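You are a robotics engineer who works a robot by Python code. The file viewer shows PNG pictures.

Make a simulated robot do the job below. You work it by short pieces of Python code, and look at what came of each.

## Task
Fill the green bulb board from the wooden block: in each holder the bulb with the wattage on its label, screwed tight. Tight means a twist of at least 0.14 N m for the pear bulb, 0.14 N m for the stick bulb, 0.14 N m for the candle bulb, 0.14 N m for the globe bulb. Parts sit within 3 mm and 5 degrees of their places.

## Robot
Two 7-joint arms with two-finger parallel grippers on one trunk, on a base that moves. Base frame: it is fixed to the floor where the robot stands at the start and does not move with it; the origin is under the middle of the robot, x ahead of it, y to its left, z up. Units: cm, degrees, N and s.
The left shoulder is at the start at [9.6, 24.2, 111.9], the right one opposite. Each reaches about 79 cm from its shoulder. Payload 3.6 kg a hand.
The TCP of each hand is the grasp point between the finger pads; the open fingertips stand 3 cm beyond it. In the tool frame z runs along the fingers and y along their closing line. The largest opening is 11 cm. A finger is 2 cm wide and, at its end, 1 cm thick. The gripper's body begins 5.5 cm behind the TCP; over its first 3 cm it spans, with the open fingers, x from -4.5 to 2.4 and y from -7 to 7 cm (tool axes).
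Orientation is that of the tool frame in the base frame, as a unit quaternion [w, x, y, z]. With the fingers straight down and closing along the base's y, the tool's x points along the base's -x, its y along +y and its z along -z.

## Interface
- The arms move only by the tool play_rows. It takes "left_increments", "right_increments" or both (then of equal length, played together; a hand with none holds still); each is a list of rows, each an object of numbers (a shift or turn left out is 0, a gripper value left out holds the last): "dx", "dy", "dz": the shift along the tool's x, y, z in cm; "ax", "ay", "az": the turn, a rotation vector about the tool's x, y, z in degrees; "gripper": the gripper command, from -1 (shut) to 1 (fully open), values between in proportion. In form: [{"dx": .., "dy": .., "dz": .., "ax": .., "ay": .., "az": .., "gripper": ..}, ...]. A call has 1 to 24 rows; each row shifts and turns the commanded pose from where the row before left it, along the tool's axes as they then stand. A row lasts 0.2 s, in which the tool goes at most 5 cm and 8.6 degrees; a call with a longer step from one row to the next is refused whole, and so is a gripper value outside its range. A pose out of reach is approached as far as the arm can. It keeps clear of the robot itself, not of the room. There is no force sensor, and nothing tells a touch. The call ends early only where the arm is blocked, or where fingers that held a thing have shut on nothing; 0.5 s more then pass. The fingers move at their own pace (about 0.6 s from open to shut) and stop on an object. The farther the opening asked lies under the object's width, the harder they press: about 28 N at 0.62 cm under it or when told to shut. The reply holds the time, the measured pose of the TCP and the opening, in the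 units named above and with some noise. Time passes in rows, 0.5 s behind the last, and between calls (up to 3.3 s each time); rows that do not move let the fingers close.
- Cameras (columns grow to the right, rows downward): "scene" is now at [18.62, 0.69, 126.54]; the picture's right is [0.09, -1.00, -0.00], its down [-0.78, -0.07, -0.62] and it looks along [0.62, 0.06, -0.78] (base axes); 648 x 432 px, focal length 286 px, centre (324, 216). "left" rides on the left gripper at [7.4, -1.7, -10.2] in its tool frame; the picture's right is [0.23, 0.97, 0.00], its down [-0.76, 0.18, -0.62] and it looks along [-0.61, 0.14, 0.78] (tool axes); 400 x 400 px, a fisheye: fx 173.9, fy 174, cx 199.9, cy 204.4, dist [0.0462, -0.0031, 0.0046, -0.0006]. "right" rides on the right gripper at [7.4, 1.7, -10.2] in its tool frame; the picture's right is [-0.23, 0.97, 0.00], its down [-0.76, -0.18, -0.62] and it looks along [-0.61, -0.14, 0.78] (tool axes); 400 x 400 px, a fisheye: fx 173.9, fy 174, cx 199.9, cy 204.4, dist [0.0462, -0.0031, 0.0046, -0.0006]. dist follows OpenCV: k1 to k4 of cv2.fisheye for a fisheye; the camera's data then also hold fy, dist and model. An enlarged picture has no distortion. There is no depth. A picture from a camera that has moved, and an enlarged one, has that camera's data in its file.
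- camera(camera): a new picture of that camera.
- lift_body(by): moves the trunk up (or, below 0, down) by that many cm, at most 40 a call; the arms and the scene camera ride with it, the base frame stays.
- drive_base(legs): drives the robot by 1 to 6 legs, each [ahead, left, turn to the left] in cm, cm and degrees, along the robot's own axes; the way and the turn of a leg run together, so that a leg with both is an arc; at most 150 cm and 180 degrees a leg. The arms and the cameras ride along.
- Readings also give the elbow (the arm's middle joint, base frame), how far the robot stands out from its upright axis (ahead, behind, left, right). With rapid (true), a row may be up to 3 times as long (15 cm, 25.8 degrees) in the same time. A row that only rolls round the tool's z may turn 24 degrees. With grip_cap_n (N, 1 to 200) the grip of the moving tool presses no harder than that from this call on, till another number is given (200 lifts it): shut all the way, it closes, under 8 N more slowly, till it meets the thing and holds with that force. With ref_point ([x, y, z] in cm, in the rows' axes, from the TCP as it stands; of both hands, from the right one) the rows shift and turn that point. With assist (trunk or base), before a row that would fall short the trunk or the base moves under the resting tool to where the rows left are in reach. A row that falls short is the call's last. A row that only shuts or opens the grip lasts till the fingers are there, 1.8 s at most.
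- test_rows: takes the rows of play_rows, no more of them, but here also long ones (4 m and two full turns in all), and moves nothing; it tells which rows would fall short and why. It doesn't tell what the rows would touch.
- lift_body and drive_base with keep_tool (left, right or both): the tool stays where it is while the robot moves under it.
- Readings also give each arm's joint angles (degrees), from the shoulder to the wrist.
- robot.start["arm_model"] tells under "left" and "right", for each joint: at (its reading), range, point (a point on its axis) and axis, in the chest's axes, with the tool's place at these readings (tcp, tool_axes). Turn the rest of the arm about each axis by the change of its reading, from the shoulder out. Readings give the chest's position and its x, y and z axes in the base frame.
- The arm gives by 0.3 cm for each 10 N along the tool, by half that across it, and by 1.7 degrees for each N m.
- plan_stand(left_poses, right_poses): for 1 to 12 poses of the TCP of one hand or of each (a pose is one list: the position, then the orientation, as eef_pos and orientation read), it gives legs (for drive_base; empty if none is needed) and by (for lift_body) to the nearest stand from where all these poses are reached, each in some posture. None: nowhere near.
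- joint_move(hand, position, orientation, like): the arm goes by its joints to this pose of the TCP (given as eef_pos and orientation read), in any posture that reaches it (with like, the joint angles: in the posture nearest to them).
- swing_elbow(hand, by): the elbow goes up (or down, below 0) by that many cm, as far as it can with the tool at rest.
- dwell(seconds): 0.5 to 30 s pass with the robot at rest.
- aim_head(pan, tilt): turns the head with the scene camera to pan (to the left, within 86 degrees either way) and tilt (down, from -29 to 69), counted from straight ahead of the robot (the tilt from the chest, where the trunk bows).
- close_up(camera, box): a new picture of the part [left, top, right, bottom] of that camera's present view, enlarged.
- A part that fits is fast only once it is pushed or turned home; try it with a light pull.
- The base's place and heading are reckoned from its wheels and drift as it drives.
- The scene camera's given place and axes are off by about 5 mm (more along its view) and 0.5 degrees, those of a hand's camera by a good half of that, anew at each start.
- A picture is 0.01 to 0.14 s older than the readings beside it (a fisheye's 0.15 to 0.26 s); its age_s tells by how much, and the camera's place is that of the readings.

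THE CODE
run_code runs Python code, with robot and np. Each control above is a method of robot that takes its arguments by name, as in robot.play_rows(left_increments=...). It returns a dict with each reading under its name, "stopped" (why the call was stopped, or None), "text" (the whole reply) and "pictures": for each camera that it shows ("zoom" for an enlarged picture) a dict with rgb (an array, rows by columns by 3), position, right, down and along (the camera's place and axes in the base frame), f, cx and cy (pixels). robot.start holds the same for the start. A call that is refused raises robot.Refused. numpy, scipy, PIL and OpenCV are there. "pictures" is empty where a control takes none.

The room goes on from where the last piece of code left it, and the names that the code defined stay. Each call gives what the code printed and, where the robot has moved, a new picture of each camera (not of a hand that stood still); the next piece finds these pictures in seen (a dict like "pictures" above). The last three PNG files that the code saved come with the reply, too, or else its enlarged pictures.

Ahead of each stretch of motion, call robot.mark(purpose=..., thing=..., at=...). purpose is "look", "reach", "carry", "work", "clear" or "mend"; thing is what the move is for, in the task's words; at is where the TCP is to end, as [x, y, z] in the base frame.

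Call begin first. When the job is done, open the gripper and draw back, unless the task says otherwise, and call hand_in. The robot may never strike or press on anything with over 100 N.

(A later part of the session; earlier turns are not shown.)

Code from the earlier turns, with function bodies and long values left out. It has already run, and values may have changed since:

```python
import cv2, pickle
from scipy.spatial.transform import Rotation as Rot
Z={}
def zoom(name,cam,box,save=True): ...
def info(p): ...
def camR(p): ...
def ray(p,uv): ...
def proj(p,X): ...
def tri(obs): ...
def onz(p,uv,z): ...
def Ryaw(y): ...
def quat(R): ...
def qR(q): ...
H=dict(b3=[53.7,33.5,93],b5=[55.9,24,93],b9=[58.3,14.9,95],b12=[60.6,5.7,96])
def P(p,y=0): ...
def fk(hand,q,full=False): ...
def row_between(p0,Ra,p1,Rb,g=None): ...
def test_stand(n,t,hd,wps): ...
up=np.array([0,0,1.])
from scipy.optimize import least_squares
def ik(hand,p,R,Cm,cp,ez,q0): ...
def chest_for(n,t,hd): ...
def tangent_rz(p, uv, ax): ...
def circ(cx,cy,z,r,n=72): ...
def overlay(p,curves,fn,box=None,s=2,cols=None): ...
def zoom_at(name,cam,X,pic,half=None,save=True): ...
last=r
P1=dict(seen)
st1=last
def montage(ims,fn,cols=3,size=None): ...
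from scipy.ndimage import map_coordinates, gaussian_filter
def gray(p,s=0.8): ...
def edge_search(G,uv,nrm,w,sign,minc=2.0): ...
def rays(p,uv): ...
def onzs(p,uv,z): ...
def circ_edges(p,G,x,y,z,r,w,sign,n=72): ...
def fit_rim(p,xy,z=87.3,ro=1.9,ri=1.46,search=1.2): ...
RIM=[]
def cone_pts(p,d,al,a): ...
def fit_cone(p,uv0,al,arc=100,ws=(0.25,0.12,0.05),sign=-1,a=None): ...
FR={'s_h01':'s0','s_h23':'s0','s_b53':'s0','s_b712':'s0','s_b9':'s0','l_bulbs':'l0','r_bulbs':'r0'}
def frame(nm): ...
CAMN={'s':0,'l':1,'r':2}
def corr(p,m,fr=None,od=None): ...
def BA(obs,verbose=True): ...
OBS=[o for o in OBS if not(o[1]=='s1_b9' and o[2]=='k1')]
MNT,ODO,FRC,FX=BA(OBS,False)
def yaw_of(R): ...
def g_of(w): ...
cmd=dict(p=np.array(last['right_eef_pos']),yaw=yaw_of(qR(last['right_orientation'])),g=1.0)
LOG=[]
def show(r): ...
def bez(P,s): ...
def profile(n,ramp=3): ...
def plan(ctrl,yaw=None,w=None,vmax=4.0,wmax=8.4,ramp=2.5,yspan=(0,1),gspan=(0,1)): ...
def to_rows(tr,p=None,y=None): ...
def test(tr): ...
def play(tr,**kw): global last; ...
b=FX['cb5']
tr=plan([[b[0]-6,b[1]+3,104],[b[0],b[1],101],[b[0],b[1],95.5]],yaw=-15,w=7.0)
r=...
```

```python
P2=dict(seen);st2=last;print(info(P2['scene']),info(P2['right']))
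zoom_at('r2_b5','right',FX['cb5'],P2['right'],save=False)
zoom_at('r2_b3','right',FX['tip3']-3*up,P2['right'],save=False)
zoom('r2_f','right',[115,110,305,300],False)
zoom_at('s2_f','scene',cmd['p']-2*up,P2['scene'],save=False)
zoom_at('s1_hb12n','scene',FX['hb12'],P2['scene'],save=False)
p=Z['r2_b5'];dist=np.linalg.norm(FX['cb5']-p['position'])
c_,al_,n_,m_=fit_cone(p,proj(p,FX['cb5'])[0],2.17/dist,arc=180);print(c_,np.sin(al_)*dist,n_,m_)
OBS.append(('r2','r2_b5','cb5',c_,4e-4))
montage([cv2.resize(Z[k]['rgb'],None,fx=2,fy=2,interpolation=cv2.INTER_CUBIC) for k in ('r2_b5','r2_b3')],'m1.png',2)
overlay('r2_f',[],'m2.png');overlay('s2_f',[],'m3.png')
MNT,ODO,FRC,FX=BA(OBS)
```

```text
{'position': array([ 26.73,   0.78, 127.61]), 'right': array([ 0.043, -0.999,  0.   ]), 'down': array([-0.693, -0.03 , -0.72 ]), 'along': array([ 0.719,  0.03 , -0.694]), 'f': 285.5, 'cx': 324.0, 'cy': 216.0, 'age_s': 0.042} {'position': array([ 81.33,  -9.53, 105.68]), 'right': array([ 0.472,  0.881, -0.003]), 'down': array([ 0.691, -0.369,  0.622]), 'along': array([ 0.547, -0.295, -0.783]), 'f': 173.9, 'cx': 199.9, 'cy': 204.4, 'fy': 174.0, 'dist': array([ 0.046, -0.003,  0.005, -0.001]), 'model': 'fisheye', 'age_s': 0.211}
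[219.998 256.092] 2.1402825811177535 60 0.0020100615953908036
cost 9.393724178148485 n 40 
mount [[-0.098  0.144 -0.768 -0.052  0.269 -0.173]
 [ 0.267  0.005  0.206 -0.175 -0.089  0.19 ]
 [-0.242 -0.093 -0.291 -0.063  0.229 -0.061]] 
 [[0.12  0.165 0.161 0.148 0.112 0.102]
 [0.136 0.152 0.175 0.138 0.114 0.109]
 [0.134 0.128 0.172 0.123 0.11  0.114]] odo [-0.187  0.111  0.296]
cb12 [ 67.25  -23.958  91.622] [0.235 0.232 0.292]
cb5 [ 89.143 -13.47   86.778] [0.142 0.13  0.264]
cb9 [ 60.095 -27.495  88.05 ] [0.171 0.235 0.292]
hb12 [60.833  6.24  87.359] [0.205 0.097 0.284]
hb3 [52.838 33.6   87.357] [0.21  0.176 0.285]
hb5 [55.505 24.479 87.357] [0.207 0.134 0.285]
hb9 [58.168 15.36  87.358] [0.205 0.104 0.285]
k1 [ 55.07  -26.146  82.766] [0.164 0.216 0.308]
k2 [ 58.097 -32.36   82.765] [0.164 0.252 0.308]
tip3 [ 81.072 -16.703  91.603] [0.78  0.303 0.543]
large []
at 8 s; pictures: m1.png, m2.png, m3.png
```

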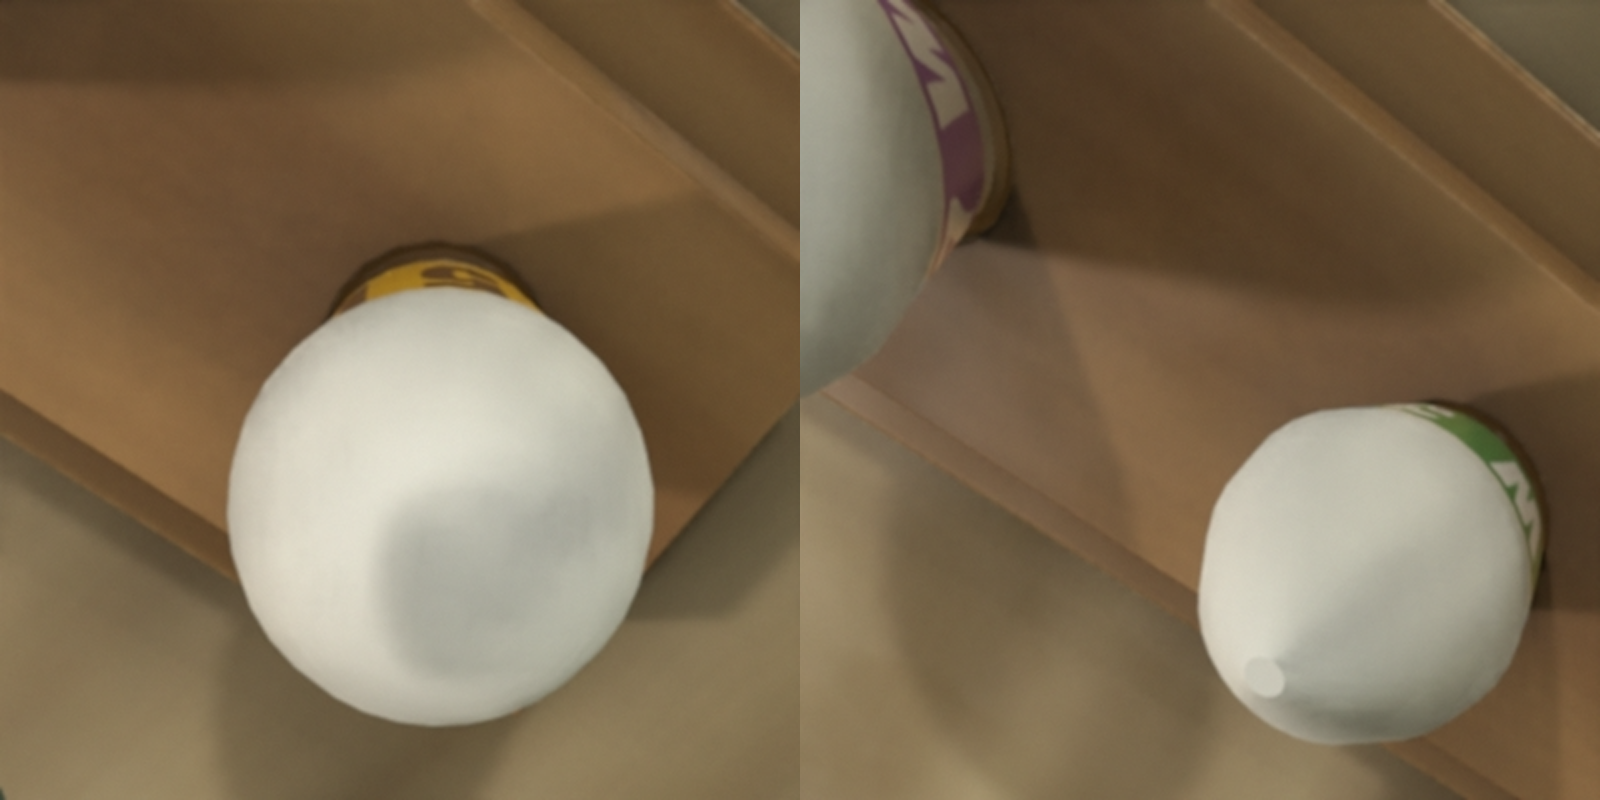

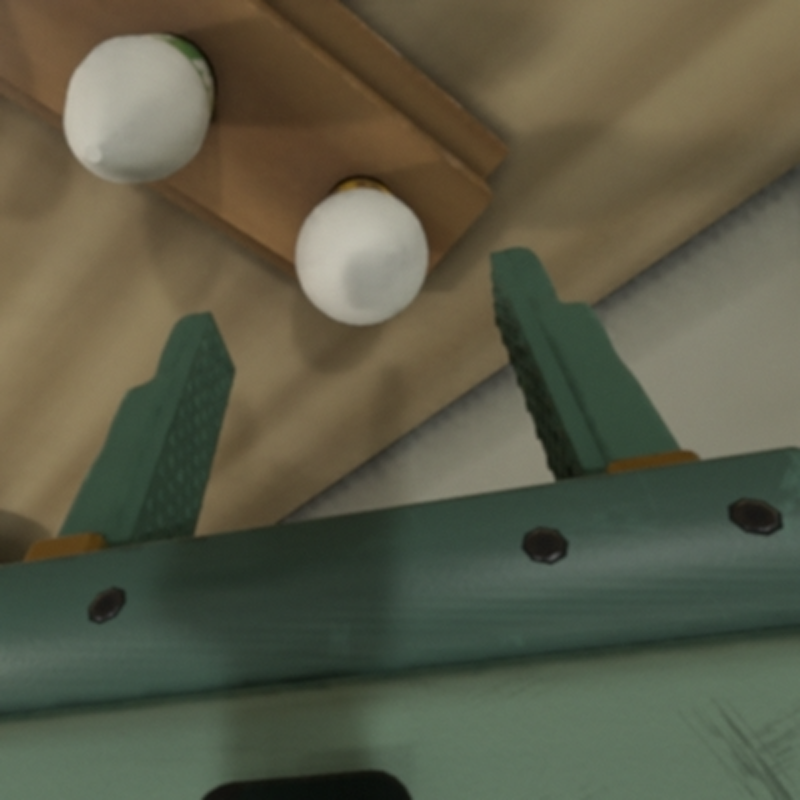

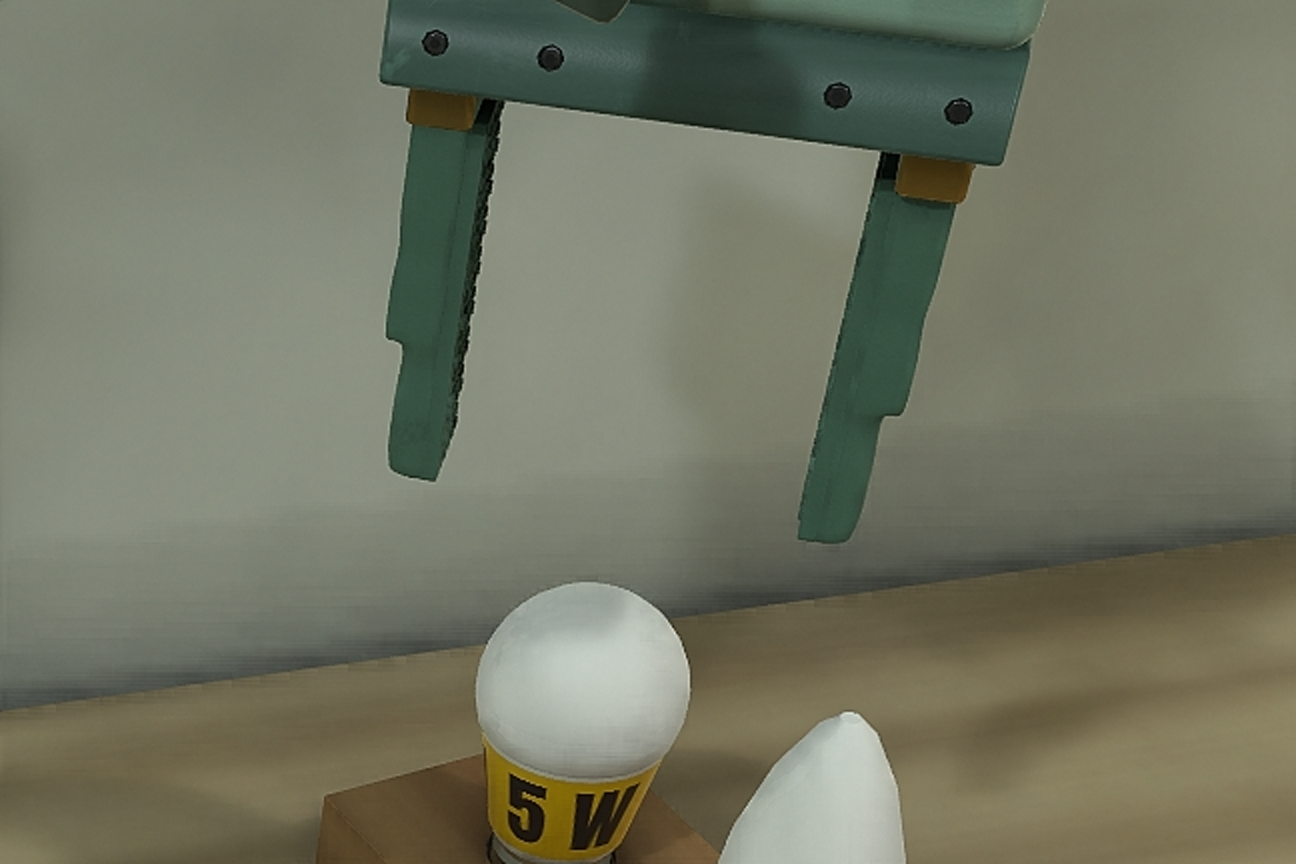

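```python
OBS.append(('r2','r2_b3','tip3',(232,338.5),6e-4))
TP={'2':st2,'1':st1}
def tool_pose_from(pr_):
    # tool pose from the right camera's reported pose (finer than the rounded quaternion)
    Rt=camR(pr_)@RC_T.T;return np.array(pr_['position'])-Rt@PC_T,Rt
# nominal mount from the readings so far
prs=[(robot.start,Z['r0']),(st1,P1['right']),(st2,P2['right'])]
RC_T=Rot.from_matrix([qR(s_['right_orientation']).T@camR(p_) for s_,p_ in prs]).mean().as_matrix()
PC_T=np.mean([(camR(p_)@RC_T.T).T@(p_['position']-np.array(s_['right_eef_pos'])) for s_,p_ in prs],0)
print(RC_T.T.round(4).tolist(),PC_T)
for s_,p_ in prs: print(Rot.from_matrix(qR(s_['right_orientation']).T@tool_pose_from(p_)[1]).as_rotvec(degrees=True),tool_pose_from(p_)[0]-s_['right_eef_pos'])
# tool-fixed observations: (frame, picture, kind, index, uv, sigma, tool frame id, opening)
TOBS=[]
for i,uv in enumerate([(435,43),(551,58),(837.5,96),(958.5,111.5)]): TOBS.append(('s2','s2_f','screw',i,np.array(uv)/2+.25,4e-4,'r2',7.0))
for i,uv in enumerate([(755,516),(545,545),(107,605)]): TOBS.append(('r2','r2_f','screw',i,np.array(uv)/2+.25,2e-3,'r2',7.0))
for sxy,uv in [((1,1),(436,481)),((1,-1),(799,540))]: TOBS.append(('s2','s2_f','tip',sxy,np.array(uv)/2+.25,8e-4,'r2',7.0))
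for sxy,uv in [((1,1),(491,253)),((1,-1),(209,312)),((-1,-1),(236,370))]: TOBS.append(('r2','r2_f','tip',sxy,np.array(uv)/2+.25,3e-3,'r2',7.0))
TOBS+=[('s1','s1_b5','screw',2,np.array([178,79.5]),6e-4,'r1',11.03),('s1','s1_b5','tip',(1,-1),np.array([174,404]),1.5e-3,'r1',11.03),('s1','s1_b5','tip',(-1,-1),np.array([108,362]),1.5e-3,'r1',11.03)]
RAD=[]  # (frame,picture,feature,angular radius)
for o in OBS:
    if o[2] in('cb5','cb9','cb12'):
        p=Z[o[1]];dist=np.linalg.norm(FX[o[2]]-p['position']);r_={'cb5':2.21,'cb9':2.71,'cb12':1.97}[o[2]]
        c_,al_,n_,m_=fit_cone(p,o[3],r_/dist,arc=90 if o[2]=='cb12' else 110,ws=(0.08,0.04));RAD.append((o[0],o[1],o[2],al_));print(o[1],o[2],round(np.sin(al_)*dist,3))
def BA(obs,verbose=True):
    feats=sorted({o[2] for o in obs});frs=sorted({o[0] for o in obs}|{o[0] for o in TOBS}|{o[6] for o in TOBS})
    X0=np.array([FX[f] if f in FX else tri([(o[1],o[3]) for o in obs if o[2]==f])[0] for f in feats])
    fp={o[0]:Z[o[1]] for o in list(obs)+TOBS}
    dc=np.array([camR(Z[o[1]]).T@ray(Z[o[1]],o[3])[1] for o in obs]+[camR(Z[o[1]]).T@ray(Z[o[1]],o[4])[1] for o in TOBS]);sg=np.array([o[4] for o in obs]+[o[5] for o in TOBS])
    fi=np.array([frs.index(o[0]) for o in list(obs)+TOBS]);xi=np.array([feats.index(o[2]) for o in obs])
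    nf=len(frs);Rn=np.array([camR(fp[n]) for n in frs]);On=np.array([fp[n]['position'] for n in frs]);ci=np.array([CAMN[n[0]] for n in frs]);s0=np.array([n[1:]=='0' for n in frs])
    def un(v): return v[:18].reshape(3,6),v[18:21],v[21:29],v[29:29+6*nf].reshape(nf,6),v[29+6*nf:].reshape(-1,3)
    hi=[feats.index('h'+k) for k in ('b3','b5','b9','b12')]
    t0=np.array([2.3,-6.5,5,2.7,1,3,0,0]);ts=np.array([1,1,1,1,.1,.1,.1,.01])
    def f(v,raw=False):
        m,od,tp,fr,X=un(v)
        Rf=Rot.from_rotvec(fr[:,3:],degrees=True).as_matrix()@Rn;Of=On+fr[:,:3]
        O=Of+np.einsum('nij,nj->ni',Rf,m[ci,:3]);Rm=Rf@Rot.from_rotvec(m[ci,3:],degrees=True).as_matrix()
        Rz=Rot.from_euler('z',od[2],degrees=True).as_matrix();O[s0]=O[s0]@Rz.T+np.r_[od[:2],0];Rm[s0]=Rz@Rm[s0]
        XT=[]
        for o in TOBS:
            j=frs.index(o[6]);Rt=Rf[j]@RC_T.T;pt=Of[j]-Rt@PC_T
            x=[tp[0],[tp[2],tp[3],-tp[3],-tp[2]][o[3]],tp[1]] if o[2]=='screw' else [o[3][0]*tp[4]+tp[7],o[3][1]*(o[7]/2+tp[6]),tp[5]]
            XT.append(pt+Rt@x)
        d=np.einsum('nij,ni->nj',Rm[fi],np.vstack([X[xi],XT])-O[fi]);d/=np.linalg.norm(d,axis=1)[:,None]
        e=(d-dc)/sg[:,None]
        er=[];rr={}
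        for fe in sorted({a[2] for a in RAD}):
            x=np.array([np.sin(a[3])*np.linalg.norm(X[feats.index(fe)]-O[frs.index(a[0])]) for a in RAD if a[2]==fe]);er+=list((x-x.mean())/0.012);rr[fe]=x
        if raw:return np.linalg.norm(e,axis=1),rr
        Hh=X[hi]
        return np.r_[e.ravel(),er,(tp-t0)/ts,(m/np.array([[.35,.35,.6,.35,.35,.35],[.2,.2,.35,.2,.2,.2],[.2,.2,.35,.2,.2,.2]])).ravel(),od/np.array([1,1,1.5]),(fr/np.array([.03,.03,.03,.05,.05,.05])).ravel(),np.diff(Hh[:,2])/0.01,np.diff(Hh[:,:2],2,axis=0).ravel()/0.02,(X[feats.index('k1'),2]-X[feats.index('k2'),2])/0.02]
    s=least_squares(f,np.r_[MNT.ravel(),ODO,t0,np.zeros(6*nf),X0.ravel()],loss='soft_l1',f_scale=2)
    m,od,tp,fr,X=un(s.x);sd=np.sqrt(np.diag(np.linalg.inv(s.jac.T@s.jac)));sm,so,stp,sf,sX=un(sd)
    if verbose:
        print('cost',s.cost,'n',len(obs),'\nmount',m,'\n',sm,'odo',od,'tool',tp)
        for a,b,c_ in zip(feats,X,sX):print(a,b,c_)
        e,rr=f(s.x,True);print('large',[(o[1],o[2],round(float(x),1)) for o,x in zip(list(obs)+TOBS,e) if x>2.5],rr)
    return m,od,dict(zip(frs,fr)),dict(zip(feats,X))
MNT,ODO,FRC,FX=BA(OBS)
```

```text
[[-0.227, 0.9739, 0.0001], [-0.7627, -0.1777, -0.6218], [-0.6056, -0.1412, 0.7831]] [  7.41    1.728 -10.149]
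[-0.063 -0.122  0.093] [ 0.003 -0.104 -0.045]
[0.045 0.058 0.017] [-0.067 -0.006 -0.035]
[ 0.018  0.064 -0.109] [0.062 0.045 0.079]
s_b53 cb5 2.223
s1_b5 cb5 2.225
r1_b5 cb5 2.254
s_b712 cb12 1.958
s1_b12 cb12 1.966
r1_b12 cb12 1.988
s_b9 cb9 2.692
s1_b9 cb9 2.698
r1_b12 cb9 2.732
l_bulbs cb9 2.698
r2_b5 cb5 2.254
cost 14.724945865535158 n 41 
mount [[-0.089  0.298 -0.835  0.149  0.22  -0.224]
 [ 0.296  0.011  0.138 -0.177 -0.056  0.125]
 [-0.188 -0.186 -0.369 -0.231  0.203 -0.162]] 
 [[0.076 0.096 0.113 0.083 0.078 0.071]
 [0.116 0.126 0.106 0.131 0.099 0.084]
 [0.021 0.063 0.088 0.086 0.084 0.074]] odo [-0.173  0.094  0.293] tool [ 2.367 -6.451  4.595  2.52   0.971  2.988  0.105 -0.001]
cb12 [ 67.252 -23.928  91.708] [0.159 0.124 0.179]
cb5 [ 88.978 -13.361  87.058] [0.068 0.044 0.134]
cb9 [ 60.112 -27.471  88.115] [0.105 0.124 0.17 ]
hb12 [60.81   6.266 87.433] [0.09  0.046 0.151]
hb3 [52.773 33.605 87.429] [0.087 0.14  0.152]
hb5 [55.454 24.493 87.43 ] [0.085 0.106 0.152]
hb9 [58.131 15.381 87.432] [0.086 0.074 0.151]
k1 [ 55.094 -26.13   82.822] [0.121 0.116 0.189]
k2 [ 58.138 -32.342  82.82 ] [0.115 0.139 0.189]
tip3 [ 81.781 -16.911  91.299] [0.05  0.05  0.123]
large [] {'cb12': array([1.988, 1.99 , 1.988]), 'cb5': array([2.243, 2.242, 2.25 , 2.251]), 'cb9': array([2.732, 2.729, 2.729, 2.714])}
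at 8 s; pictures: none, as the robot has not moved
```

```python
PC_T=np.array([7.40,1.725,-10.16])
def cpic(p,cam):
    o,Rc=corr(p,MNT[CAMN[cam[0]]]);q=dict(p);q.update(position=o,right=Rc[:,0],down=Rc[:,1],along=Rc[:,2]);return q
def tool_now():
    p=robot.camera(camera='right')['pictures']['right'];return tool_pose_from(p)
def rep():
    p,R=tool_now();dy=(yaw_of(R)-cmd['yaw']+180)%360-180
    print('  cam-derived tool',p.round(2),'err',(p-cmd['p']).round(3),'yawerr',round(dy,3),'tilt',np.degrees(R[:2,2]).round(2));return p,R,dy
def grip(w): return [(cmd['p'].copy(),cmd['yaw'],g_of(w))]
rep()
b=FX['cb5'];g=np.array([b[0],b[1]-0.03,87.8])
robot.mark(purpose='reach',thing='5 W globe bulb',at=g.tolist())
play(plan([g+5*up,g+3*up,g],vmax=2.2));rep()
play(grip(0),grip_cap_n=10);rep()
P3={c_:robot.camera(camera=c_)['pictures'][c_] for c_ in('scene','right')}
zoom_at('s3_b5','scene',b,P3['scene']);zoom_at('r3_b5','right',b,P3['right'],half=55)
```

```text
cam-derived tool [ 88.01 -13.14  95.52] err [-0.019  0.05   0.018] yawerr -0.065 tilt [-0.08 -0.11]
t 9.3 stopped None pos [89.04, -13.46, 87.79] err [ 0.06 -0.07 -0.01] yaw -15.17 yawerr -0.17 tilt [-0.02 -0.11] w 7.0 
  q [92.3, 70.1, -85.5, 60.6, -122.0, 101.4, -160.4] elbow [64.11, -27.98, 109.9] chest [16.11, -1.9, 112.32] [10.52, -7.4, 45.7]
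  cam-derived tool [ 88.98 -13.38  87.7 ] err [-0.002  0.009 -0.1  ] yawerr -0.077 tilt [-0.06 -0.12]
t 12.2 stopped None pos [89.07, -13.46, 87.79] err [ 0.09 -0.07 -0.01] yaw -15.17 yawerr -0.17 tilt [-0.02 -0.11] w 4.3 
  q [92.3, 70.1, -85.5, 60.7, -122.2, 101.4, -160.2] elbow [64.11, -27.98, 109.9] chest [16.11, -1.9, 112.32] [10.52, -7.4, 45.7]
  cam-derived tool [ 88.89 -13.34  87.69] err [-0.086  0.05  -0.115] yawerr -0.165 tilt [ 0.06 -0.29]
at 12 s; pictures: scene, right, s3_b5.png, r3_b5.png
```

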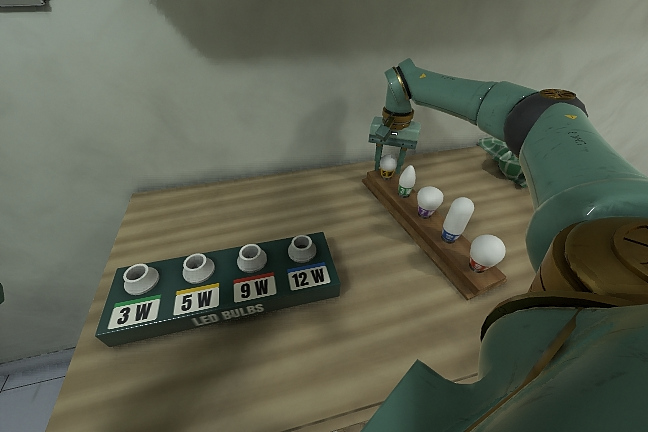

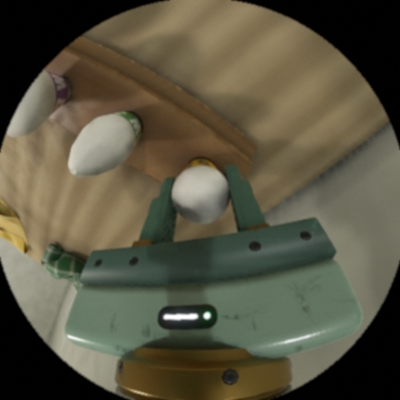

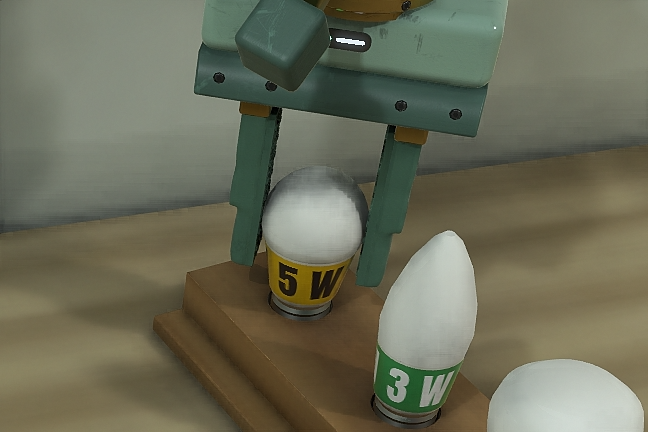

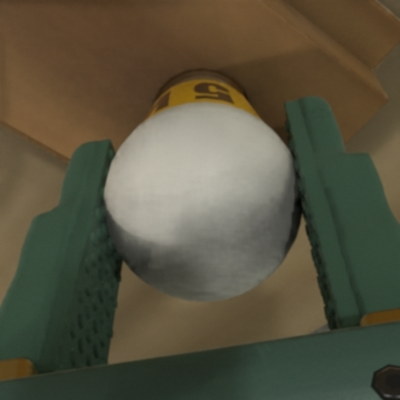

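```python
from scipy.interpolate import splprep
def path_pts(wps,rad=3.0):
    # polyline with rounded corners
    W=[np.array(w,float) for w in wps];out=[W[0][None]]
    for i in range(1,len(W)-1):
        a,b_,c_=W[i-1],W[i],W[i+1];r_=rad[i-1] if np.ndim(rad) else rad
        ra=min(r_,np.linalg.norm(a-b_)*.5);rc=min(2*r_,np.linalg.norm(c_-b_)*.5)
        if abs((c_-b_)[2])>0.9*np.linalg.norm(c_-b_): rc=min(r_,np.linalg.norm(c_-b_)*.9);ra=min(2*r_,np.linalg.norm(a-b_)*.5)
        out.append(bez([b_+(a-b_)/np.linalg.norm(a-b_)*ra,b_,b_+(c_-b_)/np.linalg.norm(c_-b_)*rc],np.linspace(0,1,30)))
    out.append(W[-1][None]);return np.vstack(out)
def plan2(wps,yaw=None,w=None,rad=3.0,vmax=4.0,wmax=8.4,ramp=3.5,ycm=(0,0),gcm=(0,0),start=None):
    s_=start or cmd
    yaw=s_['yaw'] if yaw is None else yaw
    Pp=path_pts([s_['p']]+list(wps),rad);L=np.r_[0,np.cumsum(np.linalg.norm(np.diff(Pp,axis=0),axis=1)+1e-9)];n=2
    while True:
        u=profile(n,ramp)*L[-1];uy=np.clip((u-ycm[0])/(L[-1]-ycm[1]-ycm[0]),0,1)
        if np.diff(np.r_[0,u]).max()<=vmax and np.diff(np.r_[0,uy]).max()*abs(yaw-s_['yaw'])<=wmax:break
        n+=1
    pts=np.c_[[np.interp(u,L,Pp[:,i]) for i in range(3)]].T;ug=np.clip((u-gcm[0])/(L[-1]-gcm[1]-gcm[0]),0,1)
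    gs=[None]*n if w is None else s_['g']+ug*(g_of(w)-s_['g'])
    return list(zip(pts,s_['yaw']+uy*(yaw-s_['yaw']),gs))
h=FX['hb5'];p0=cmd['p']
tr=plan2([p0+6*up,[h[0],h[1],99],[h[0],h[1],96.2]],yaw=45,rad=[3,2.5],ycm=(3.5,1))
print(len(tr),np.array([t[0] for t in tr]).round(1).tolist())
t_=test(tr+[(np.r_[h[:2],92],45,None)]);print(t_)
if t_=='every row is in reach':
    robot.mark(purpose='carry',thing='5 W globe bulb',at=[float(h[0]),float(h[1]),93.0])
    r=play(tr);rep();print([l for l in r['text'].split('\n') if 'allow' in l])
```

```text
18 [[89.0, -13.4, 88.4], [89.0, -13.4, 90.0], [88.5, -12.8, 92.6], [86.2, -10.2, 94.2], [83.6, -7.3, 94.6], [81.0, -4.4, 95.0], [78.4, -1.5, 95.4], [75.9, 1.4, 95.8], [73.3, 4.3, 96.2], [70.7, 7.2, 96.6], [68.1, 10.1, 97.0], [65.6, 13.1, 97.4], [63.0, 16.0, 97.8], [60.4, 18.9, 98.2], [57.9, 21.8, 98.6], [56.1, 23.8, 98.1], [55.5, 24.5, 96.8], [55.5, 24.5, 96.2]]
every row is in reach
t 16.8 stopped None pos [55.48, 24.47, 96.11] err [ 0.03 -0.02 -0.09] yaw 44.82 yawerr -0.18 tilt [ 0.19 -0.17] w 4.3 
  q [104.7, 24.6, -87.4, 89.2, -126.1, 115.1, -152.8] elbow [62.74, -3.89, 113.13] chest [16.12, -1.86, 112.26] [10.52, -7.4, 45.7]
  cam-derived tool [55.53 24.4  96.09] err [ 0.072 -0.091 -0.109] yawerr -0.192 tilt [ 0.28 -0.16]
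["right joints allow a turn about the tool's z of: [340.0, -20.0]"]
at 17 s; pictures: scene, right
```

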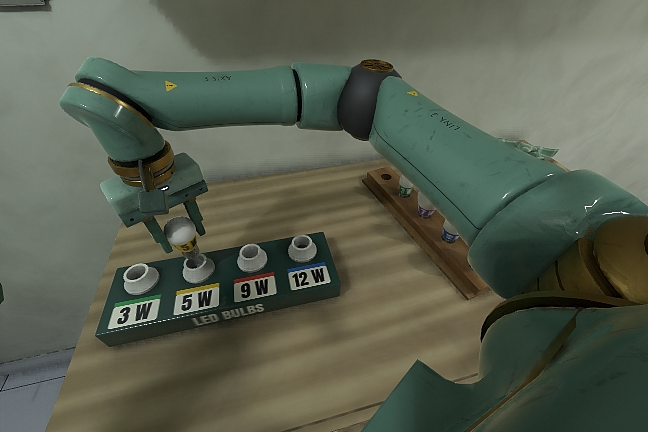

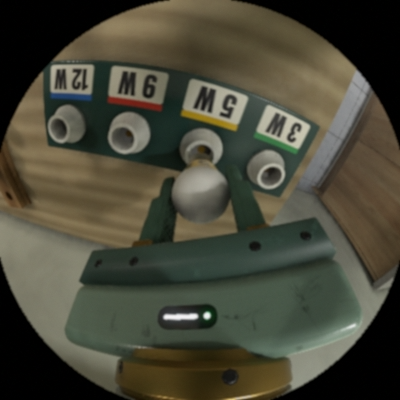

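```python
def snap(): return {c_:robot.camera(camera=c_)['pictures'][c_] for c_ in('scene','right','left')}
P4=snap();print(info(P4['scene']),info(P4['left']))
h=FX['hb5']
for k in H:
    zoom_at('r4_h'+k,'right',FX['h'+k],P4['right'],save=False)
    zoom_at('s4_h'+k,'scene',FX['h'+k],P4['scene'],save=False)
zoom_at('s4_b','scene',h+3.3*up,P4['scene'],save=False);zoom_at('l4_b','left',h+3*up,P4['left'],save=False)
overlay('s4_b',[],'m1.png');montage([overlay(n,[],None) for n in('r4_hb5','l4_b')],'m2.png',2)
def add_rim(nm,k,sig=4e-4):
    p=Z[nm];q=cpic(p,nm[0]);v,eo,ei,sg=fit_rim(q,FX['h'+k][:2],z=FX['h'+k][2],search=0.32)
    print(nm,k,v,'d',(v[:2]-FX['h'+k][:2]).round(3),len(eo),len(ei),round(sg,3))
    if len(eo)+len(ei)>60: OBS.append((frame(nm),nm,'h'+k,proj(q,np.r_[v[:2],FX['h'+k][2]])[0],sig))
for k in H: add_rim('r4_h'+k,k,7e-4);add_rim('s4_h'+k,k)
MNT,ODO,FRC,FX=BA(OBS)
```

```text
{'position': array([ 26.74,   0.83, 127.55]), 'right': array([ 0.043, -0.999,  0.   ]), 'down': array([-0.693, -0.03 , -0.72 ]), 'along': array([ 0.719,  0.03 , -0.694]), 'f': 285.5, 'cx': 324.0, 'cy': 216.0, 'age_s': 0.048} {'position': array([ 27.22,  22.02, 123.12]), 'right': array([-0.855,  0.519,  0.   ]), 'down': array([0.407, 0.67 , 0.621]), 'along': array([ 0.322,  0.531, -0.784]), 'f': 173.9, 'cx': 199.9, 'cy': 204.4, 'fy': 174.0, 'dist': array([ 0.046, -0.003,  0.005, -0.001]), 'model': 'fisheye', 'age_s': 0.248}
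r4_hb3 b3 [52.907 33.549  1.904  1.483] d [ 0.134 -0.056] 72 63 0.008
s4_hb3 b3 [52.765 33.585  1.898  1.488] d [-0.008 -0.021] 71 70 0.007
r4_hb5 b5 [55.594 24.465  1.935  1.45 ] d [ 0.14  -0.028] 33 43 0.019
s4_hb5 b5 [55.449 24.475  1.898  1.489] d [-0.005 -0.019] 56 56 0.008
r4_hb9 b9 [58.257 15.295  1.904  1.487] d [ 0.126 -0.085] 70 56 0.011
s4_hb9 b9 [58.127 15.365  1.897  1.49 ] d [-0.004 -0.015] 71 66 0.008
r4_hb12 b12 [60.931  6.172  1.922  1.465] d [ 0.121 -0.095] 69 61 0.013
s4_hb12 b12 [60.81   6.254  1.897  1.486] d [ 0.    -0.012] 71 62 0.01
cost 19.44021336521243 n 49 
mount [[-0.089  0.293 -0.744  0.179  0.236 -0.16 ]
 [ 0.215  0.031  0.182 -0.192 -0.074  0.181]
 [-0.185 -0.208 -0.345 -0.269  0.202 -0.121]] 
 [[0.069 0.094 0.091 0.081 0.071 0.058]
 [0.082 0.119 0.099 0.13  0.097 0.078]
 [0.019 0.062 0.086 0.083 0.072 0.063]] odo [-0.153  0.136  0.295] tool [ 2.362 -6.44   4.589  2.516  0.968  2.981  0.098 -0.001]
cb12 [ 67.233 -23.893  91.728] [0.144 0.107 0.164]
cb5 [ 88.973 -13.371  87.078] [0.068 0.042 0.13 ]
cb9 [ 60.109 -27.421  88.132] [0.093 0.098 0.147]
hb12 [60.844  6.253 87.464] [0.054 0.03  0.11 ]
hb3 [52.859 33.562 87.457] [0.058 0.063 0.111]
hb5 [55.522 24.462 87.46 ] [0.054 0.047 0.111]
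hb9 [58.182 15.356 87.463] [0.053 0.036 0.11 ]
k1 [ 55.111 -26.083  82.836] [0.117 0.099 0.168]
k2 [ 58.144 -32.287  82.834] [0.109 0.114 0.168]
tip3 [ 81.786 -16.91   91.3  ] [0.049 0.048 0.121]
large [] {'cb12': array([1.984, 1.986, 1.984]), 'cb5': array([2.241, 2.239, 2.248, 2.246]), 'cb9': array([2.727, 2.724, 2.724, 2.709])}
at 17 s; pictures: m1.png, m2.png
```

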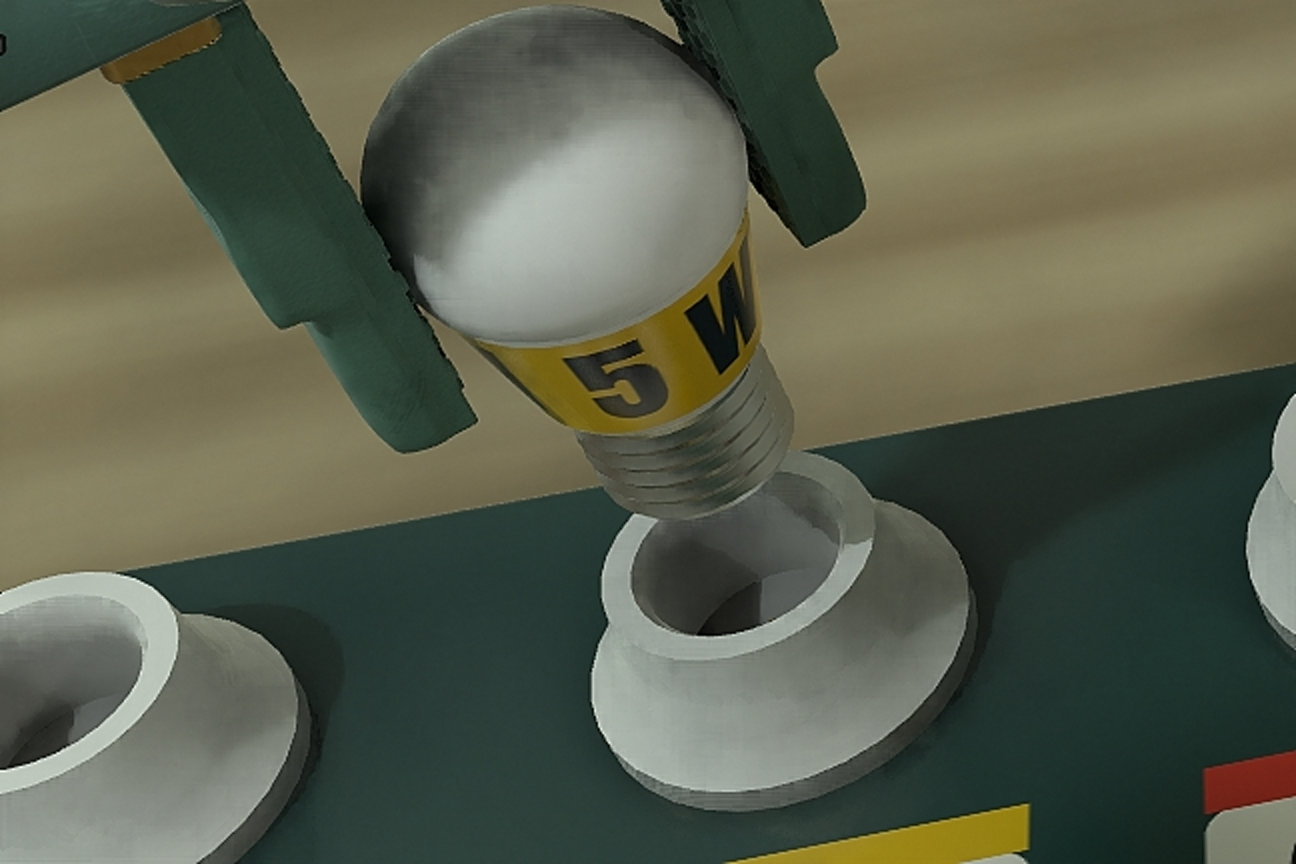

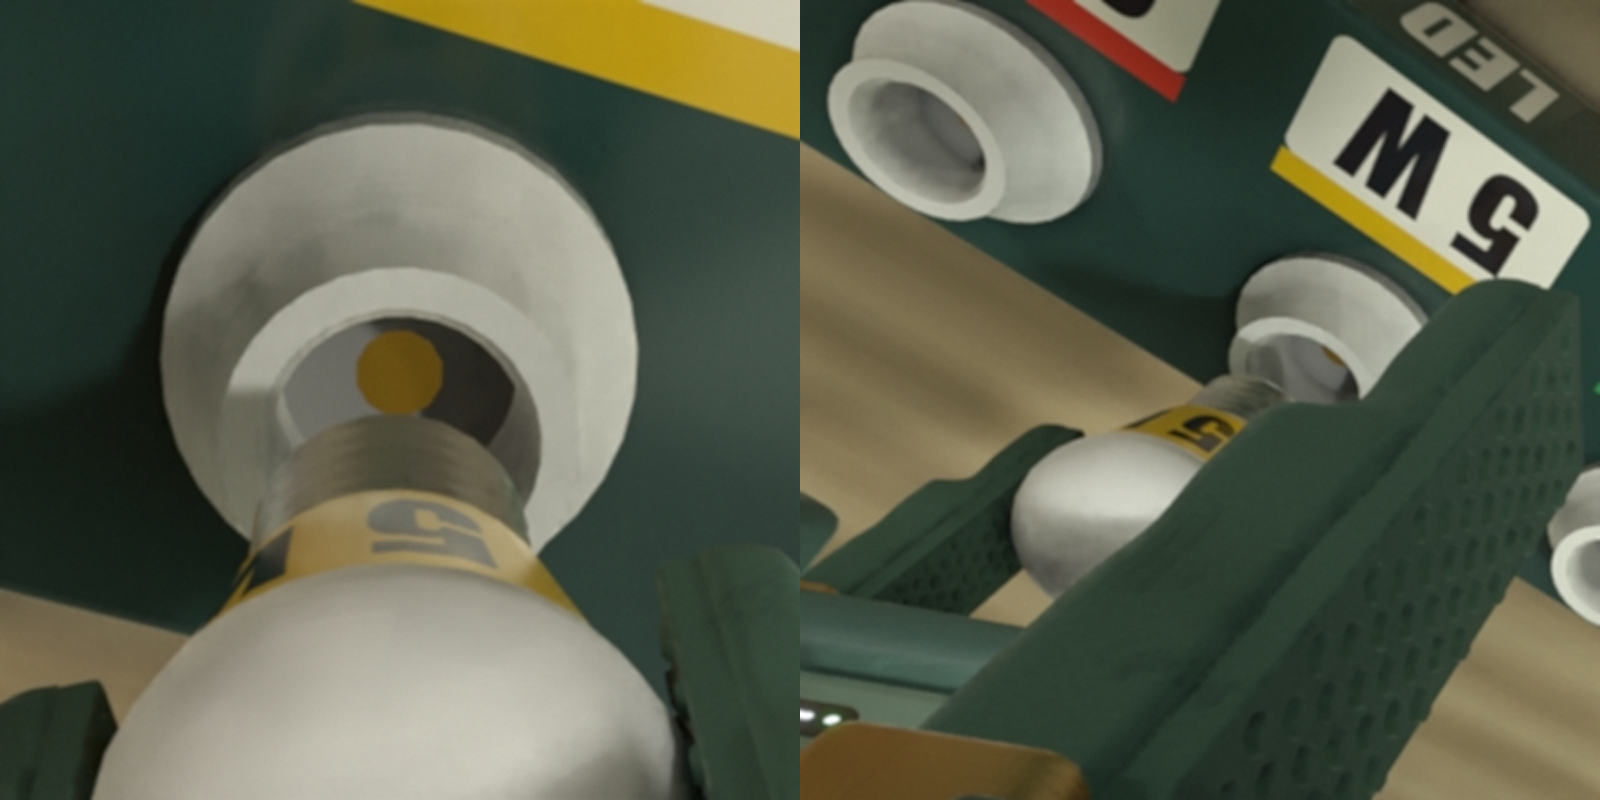

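```python
def fpic(nm):
    p=Z[nm];o,Rc=corr(p,MNT[CAMN[nm[0]]],FRC.get(frame(nm)));q=dict(p);q.update(position=o,right=Rc[:,0],down=Rc[:,1],along=Rc[:,2]);return q
def fit_circ3(views,v0,fixr=None):
    def f(v):
        out=[]
        for q,uv in views:
            X=onzs(q,np.array(uv,float),v[2]);out.append(np.linalg.norm(X[:,:2]-v[:2],axis=1)-v[3])
        if fixr: out.append([(v[3]-fixr)*5])
        return np.concatenate(out)
    s=least_squares(f,v0,loss='soft_l1',f_scale=0.015);return s.x,f(s.x)
qs,qr_,ql=fpic('s4_b'),fpic('r4_hb5'),fpic('l4_b')
h=FX['hb5']
v,res=fit_circ3([(qs,np.array([(606,492),(625,509),(660,519),(700,517),(740,502),(770,475),(790,445),(794,420)])/2+.25),(qr_,np.array([(290,462),(320,432),(360,417),(400,414),(440,421),(475,438),(500,462)])/2+.25)],np.r_[h[:2],89.5,1.3]);print('cap bottom',v,res.round(3));vc=v
v,res=fit_circ3([(qs,np.array([(580,430),(620,433),(660,426),(700,408),(735,380),(755,352)])/2+.25),(qr_,np.array([(258,545),(300,511),(345,494),(390,490),(440,496),(485,513),(522,543)])/2+.25)],np.r_[h[:2],91.5,1.4]);print('label bottom',v,res.round(3));vl=v
zoom_at('r4_b5','right',cmd['p']-0.7*up,P4['right'],half=45,save=False)
pt,Rt=tool_pose_from(P4['right']);cc=pt-0.65*up;ob=[]
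for q in (qs,fpic('r4_b5')):
    dist=np.linalg.norm(cc-q['position']);c_,al_,n_,m_=fit_cone(q,proj(q,cc)[0],2.245/dist,arc=110,ws=(0.08,0.04),sign=0);ob.append((q,c_));print(n_,m_,q['position']+ray(q,c_)[1]*2.245/np.sin(al_))
print('centre',tri(ob),'tool',pt,'holder',h)
print('contact',tangent_rz(qr_,(200,187),h))
for uv in [(590,690),(640,765),(740,790),(880,740),(967,590),(940,530)]: print(tangent_rz(qs,np.array(uv)/2,h),end=' ')
cs=[circ(*vc),circ(*vl),circ(*h,1.9),circ(*h,1.48)]
overlay(qs,cs,'m1.png');montage([overlay(q,cs,None) for q in(qr_,ql)],'m2.png',2)
```

```text
cap bottom [55.49  24.283 89.888  1.278] [-0.009 -0.033 -0.035  0.003  0.03  -0.016  0.007  0.027 -0.066 -0.015 -0.007  0.002  0.023  0.041  0.043]
label bottom [55.444 24.267 92.099  1.494] [-0.024 -0.017  0.004  0.005  0.003  0.009 -0.024 -0.003  0.002 -0.005  0.004  0.017  0.01 ]
44 0.004097623566196187 [55.661 24.459 95.256]
47 0.006359225967675066 [55.458 24.35  95.369]
centre (array([55.377, 24.268, 95.54 ]), array([0.028, 0.028])) tool [55.526 24.403 96.091] holder [55.522 24.462 87.46 ]
contact (np.float64(0.00019726912889370224), np.float64(85.24655624783034))
(np.float64(2.547619844036101), np.float64(86.361954358827)) (np.float64(2.472547690323633), np.float64(84.37851545574676)) (np.float64(1.4675098676031806), np.float64(82.69343335700039)) (np.float64(-0.5899100998360897), np.float64(82.18600807969284)) (np.float64(-2.6060607978890347), np.float64(84.6774344986232)) (np.float64(-2.5930378174752646), np.float64(86.18820430973668))
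at 17 s; pictures: m1.png, m2.png
```

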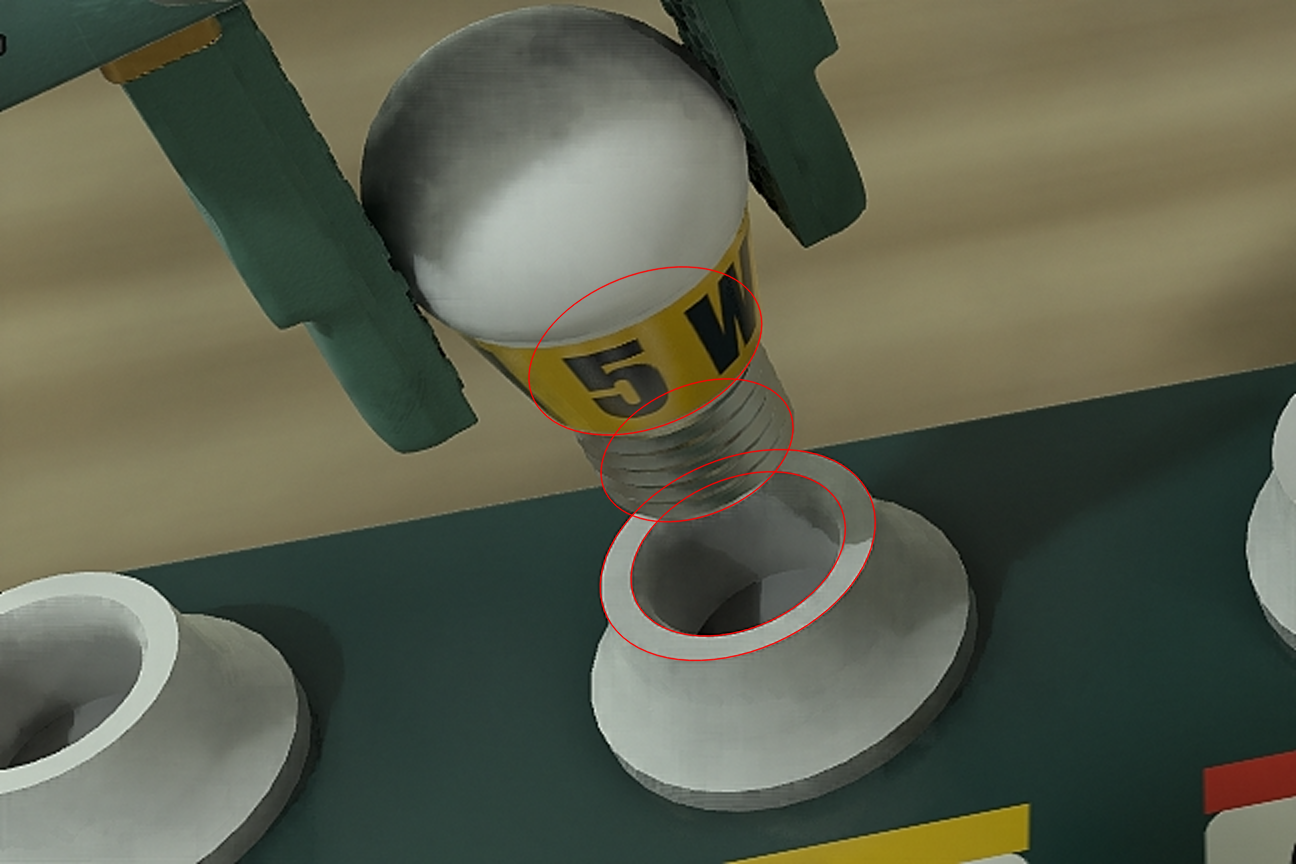

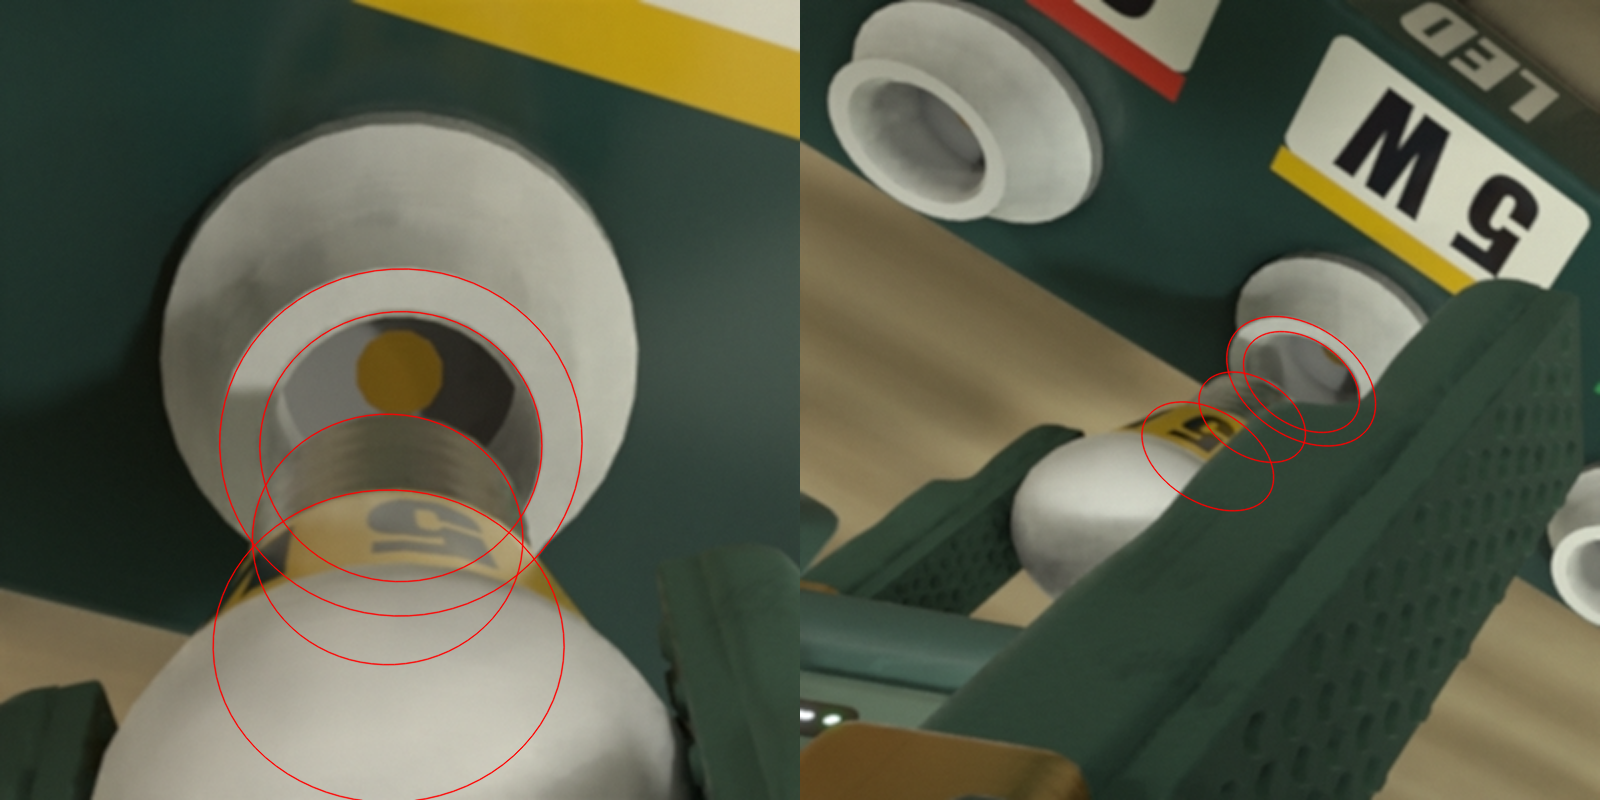

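```python
tg=cmd['p']+np.array([0.0,0.14,0]);tg[2]=93.0
robot.mark(purpose='carry',thing='5 W globe bulb',at=tg.tolist())
play(plan2([[tg[0],tg[1],95.3],tg],rad=0.3,vmax=0.7,ramp=2));rep()
def look(tag,k,save=True):
    Pn=snap();h=FX['h'+k]
    zoom_at('s%s_b'%tag,'scene',h+2.5*up,Pn['scene'],save=False);zoom_at('r%s_b'%tag,'right',h+2.5*up,Pn['right'],half=45,save=False);zoom_at('l%s_b'%tag,'left',h+2.5*up,Pn['left'],save=False)
    if save:
        overlay('s%s_b'%tag,[],'m1.png');montage([overlay(n%tag,[],None) for n in('r%s_b','l%s_b')],'m2.png',2)
    return Pn
P5=look(5,'b5')
```

```text
t 18.5 stopped None pos [55.64, 24.43, 93.2] err [ 0.19 -0.2   0.2 ] yaw 44.67 yawerr -0.33 tilt [ 0.3  -0.12] w 4.3 
  q [101.5, 24.4, -88.3, 89.0, -127.4, 111.8, -151.0] elbow [62.58, -3.41, 111.66] chest [16.11, -1.93, 112.28] [10.53, -7.41, 45.7]
  cam-derived tool [55.65 24.6  93.25] err [ 0.195 -0.031  0.25 ] yawerr -0.277 tilt [0.43 0.01]
at 18 s; pictures: scene, right, m1.png, m2.png
```

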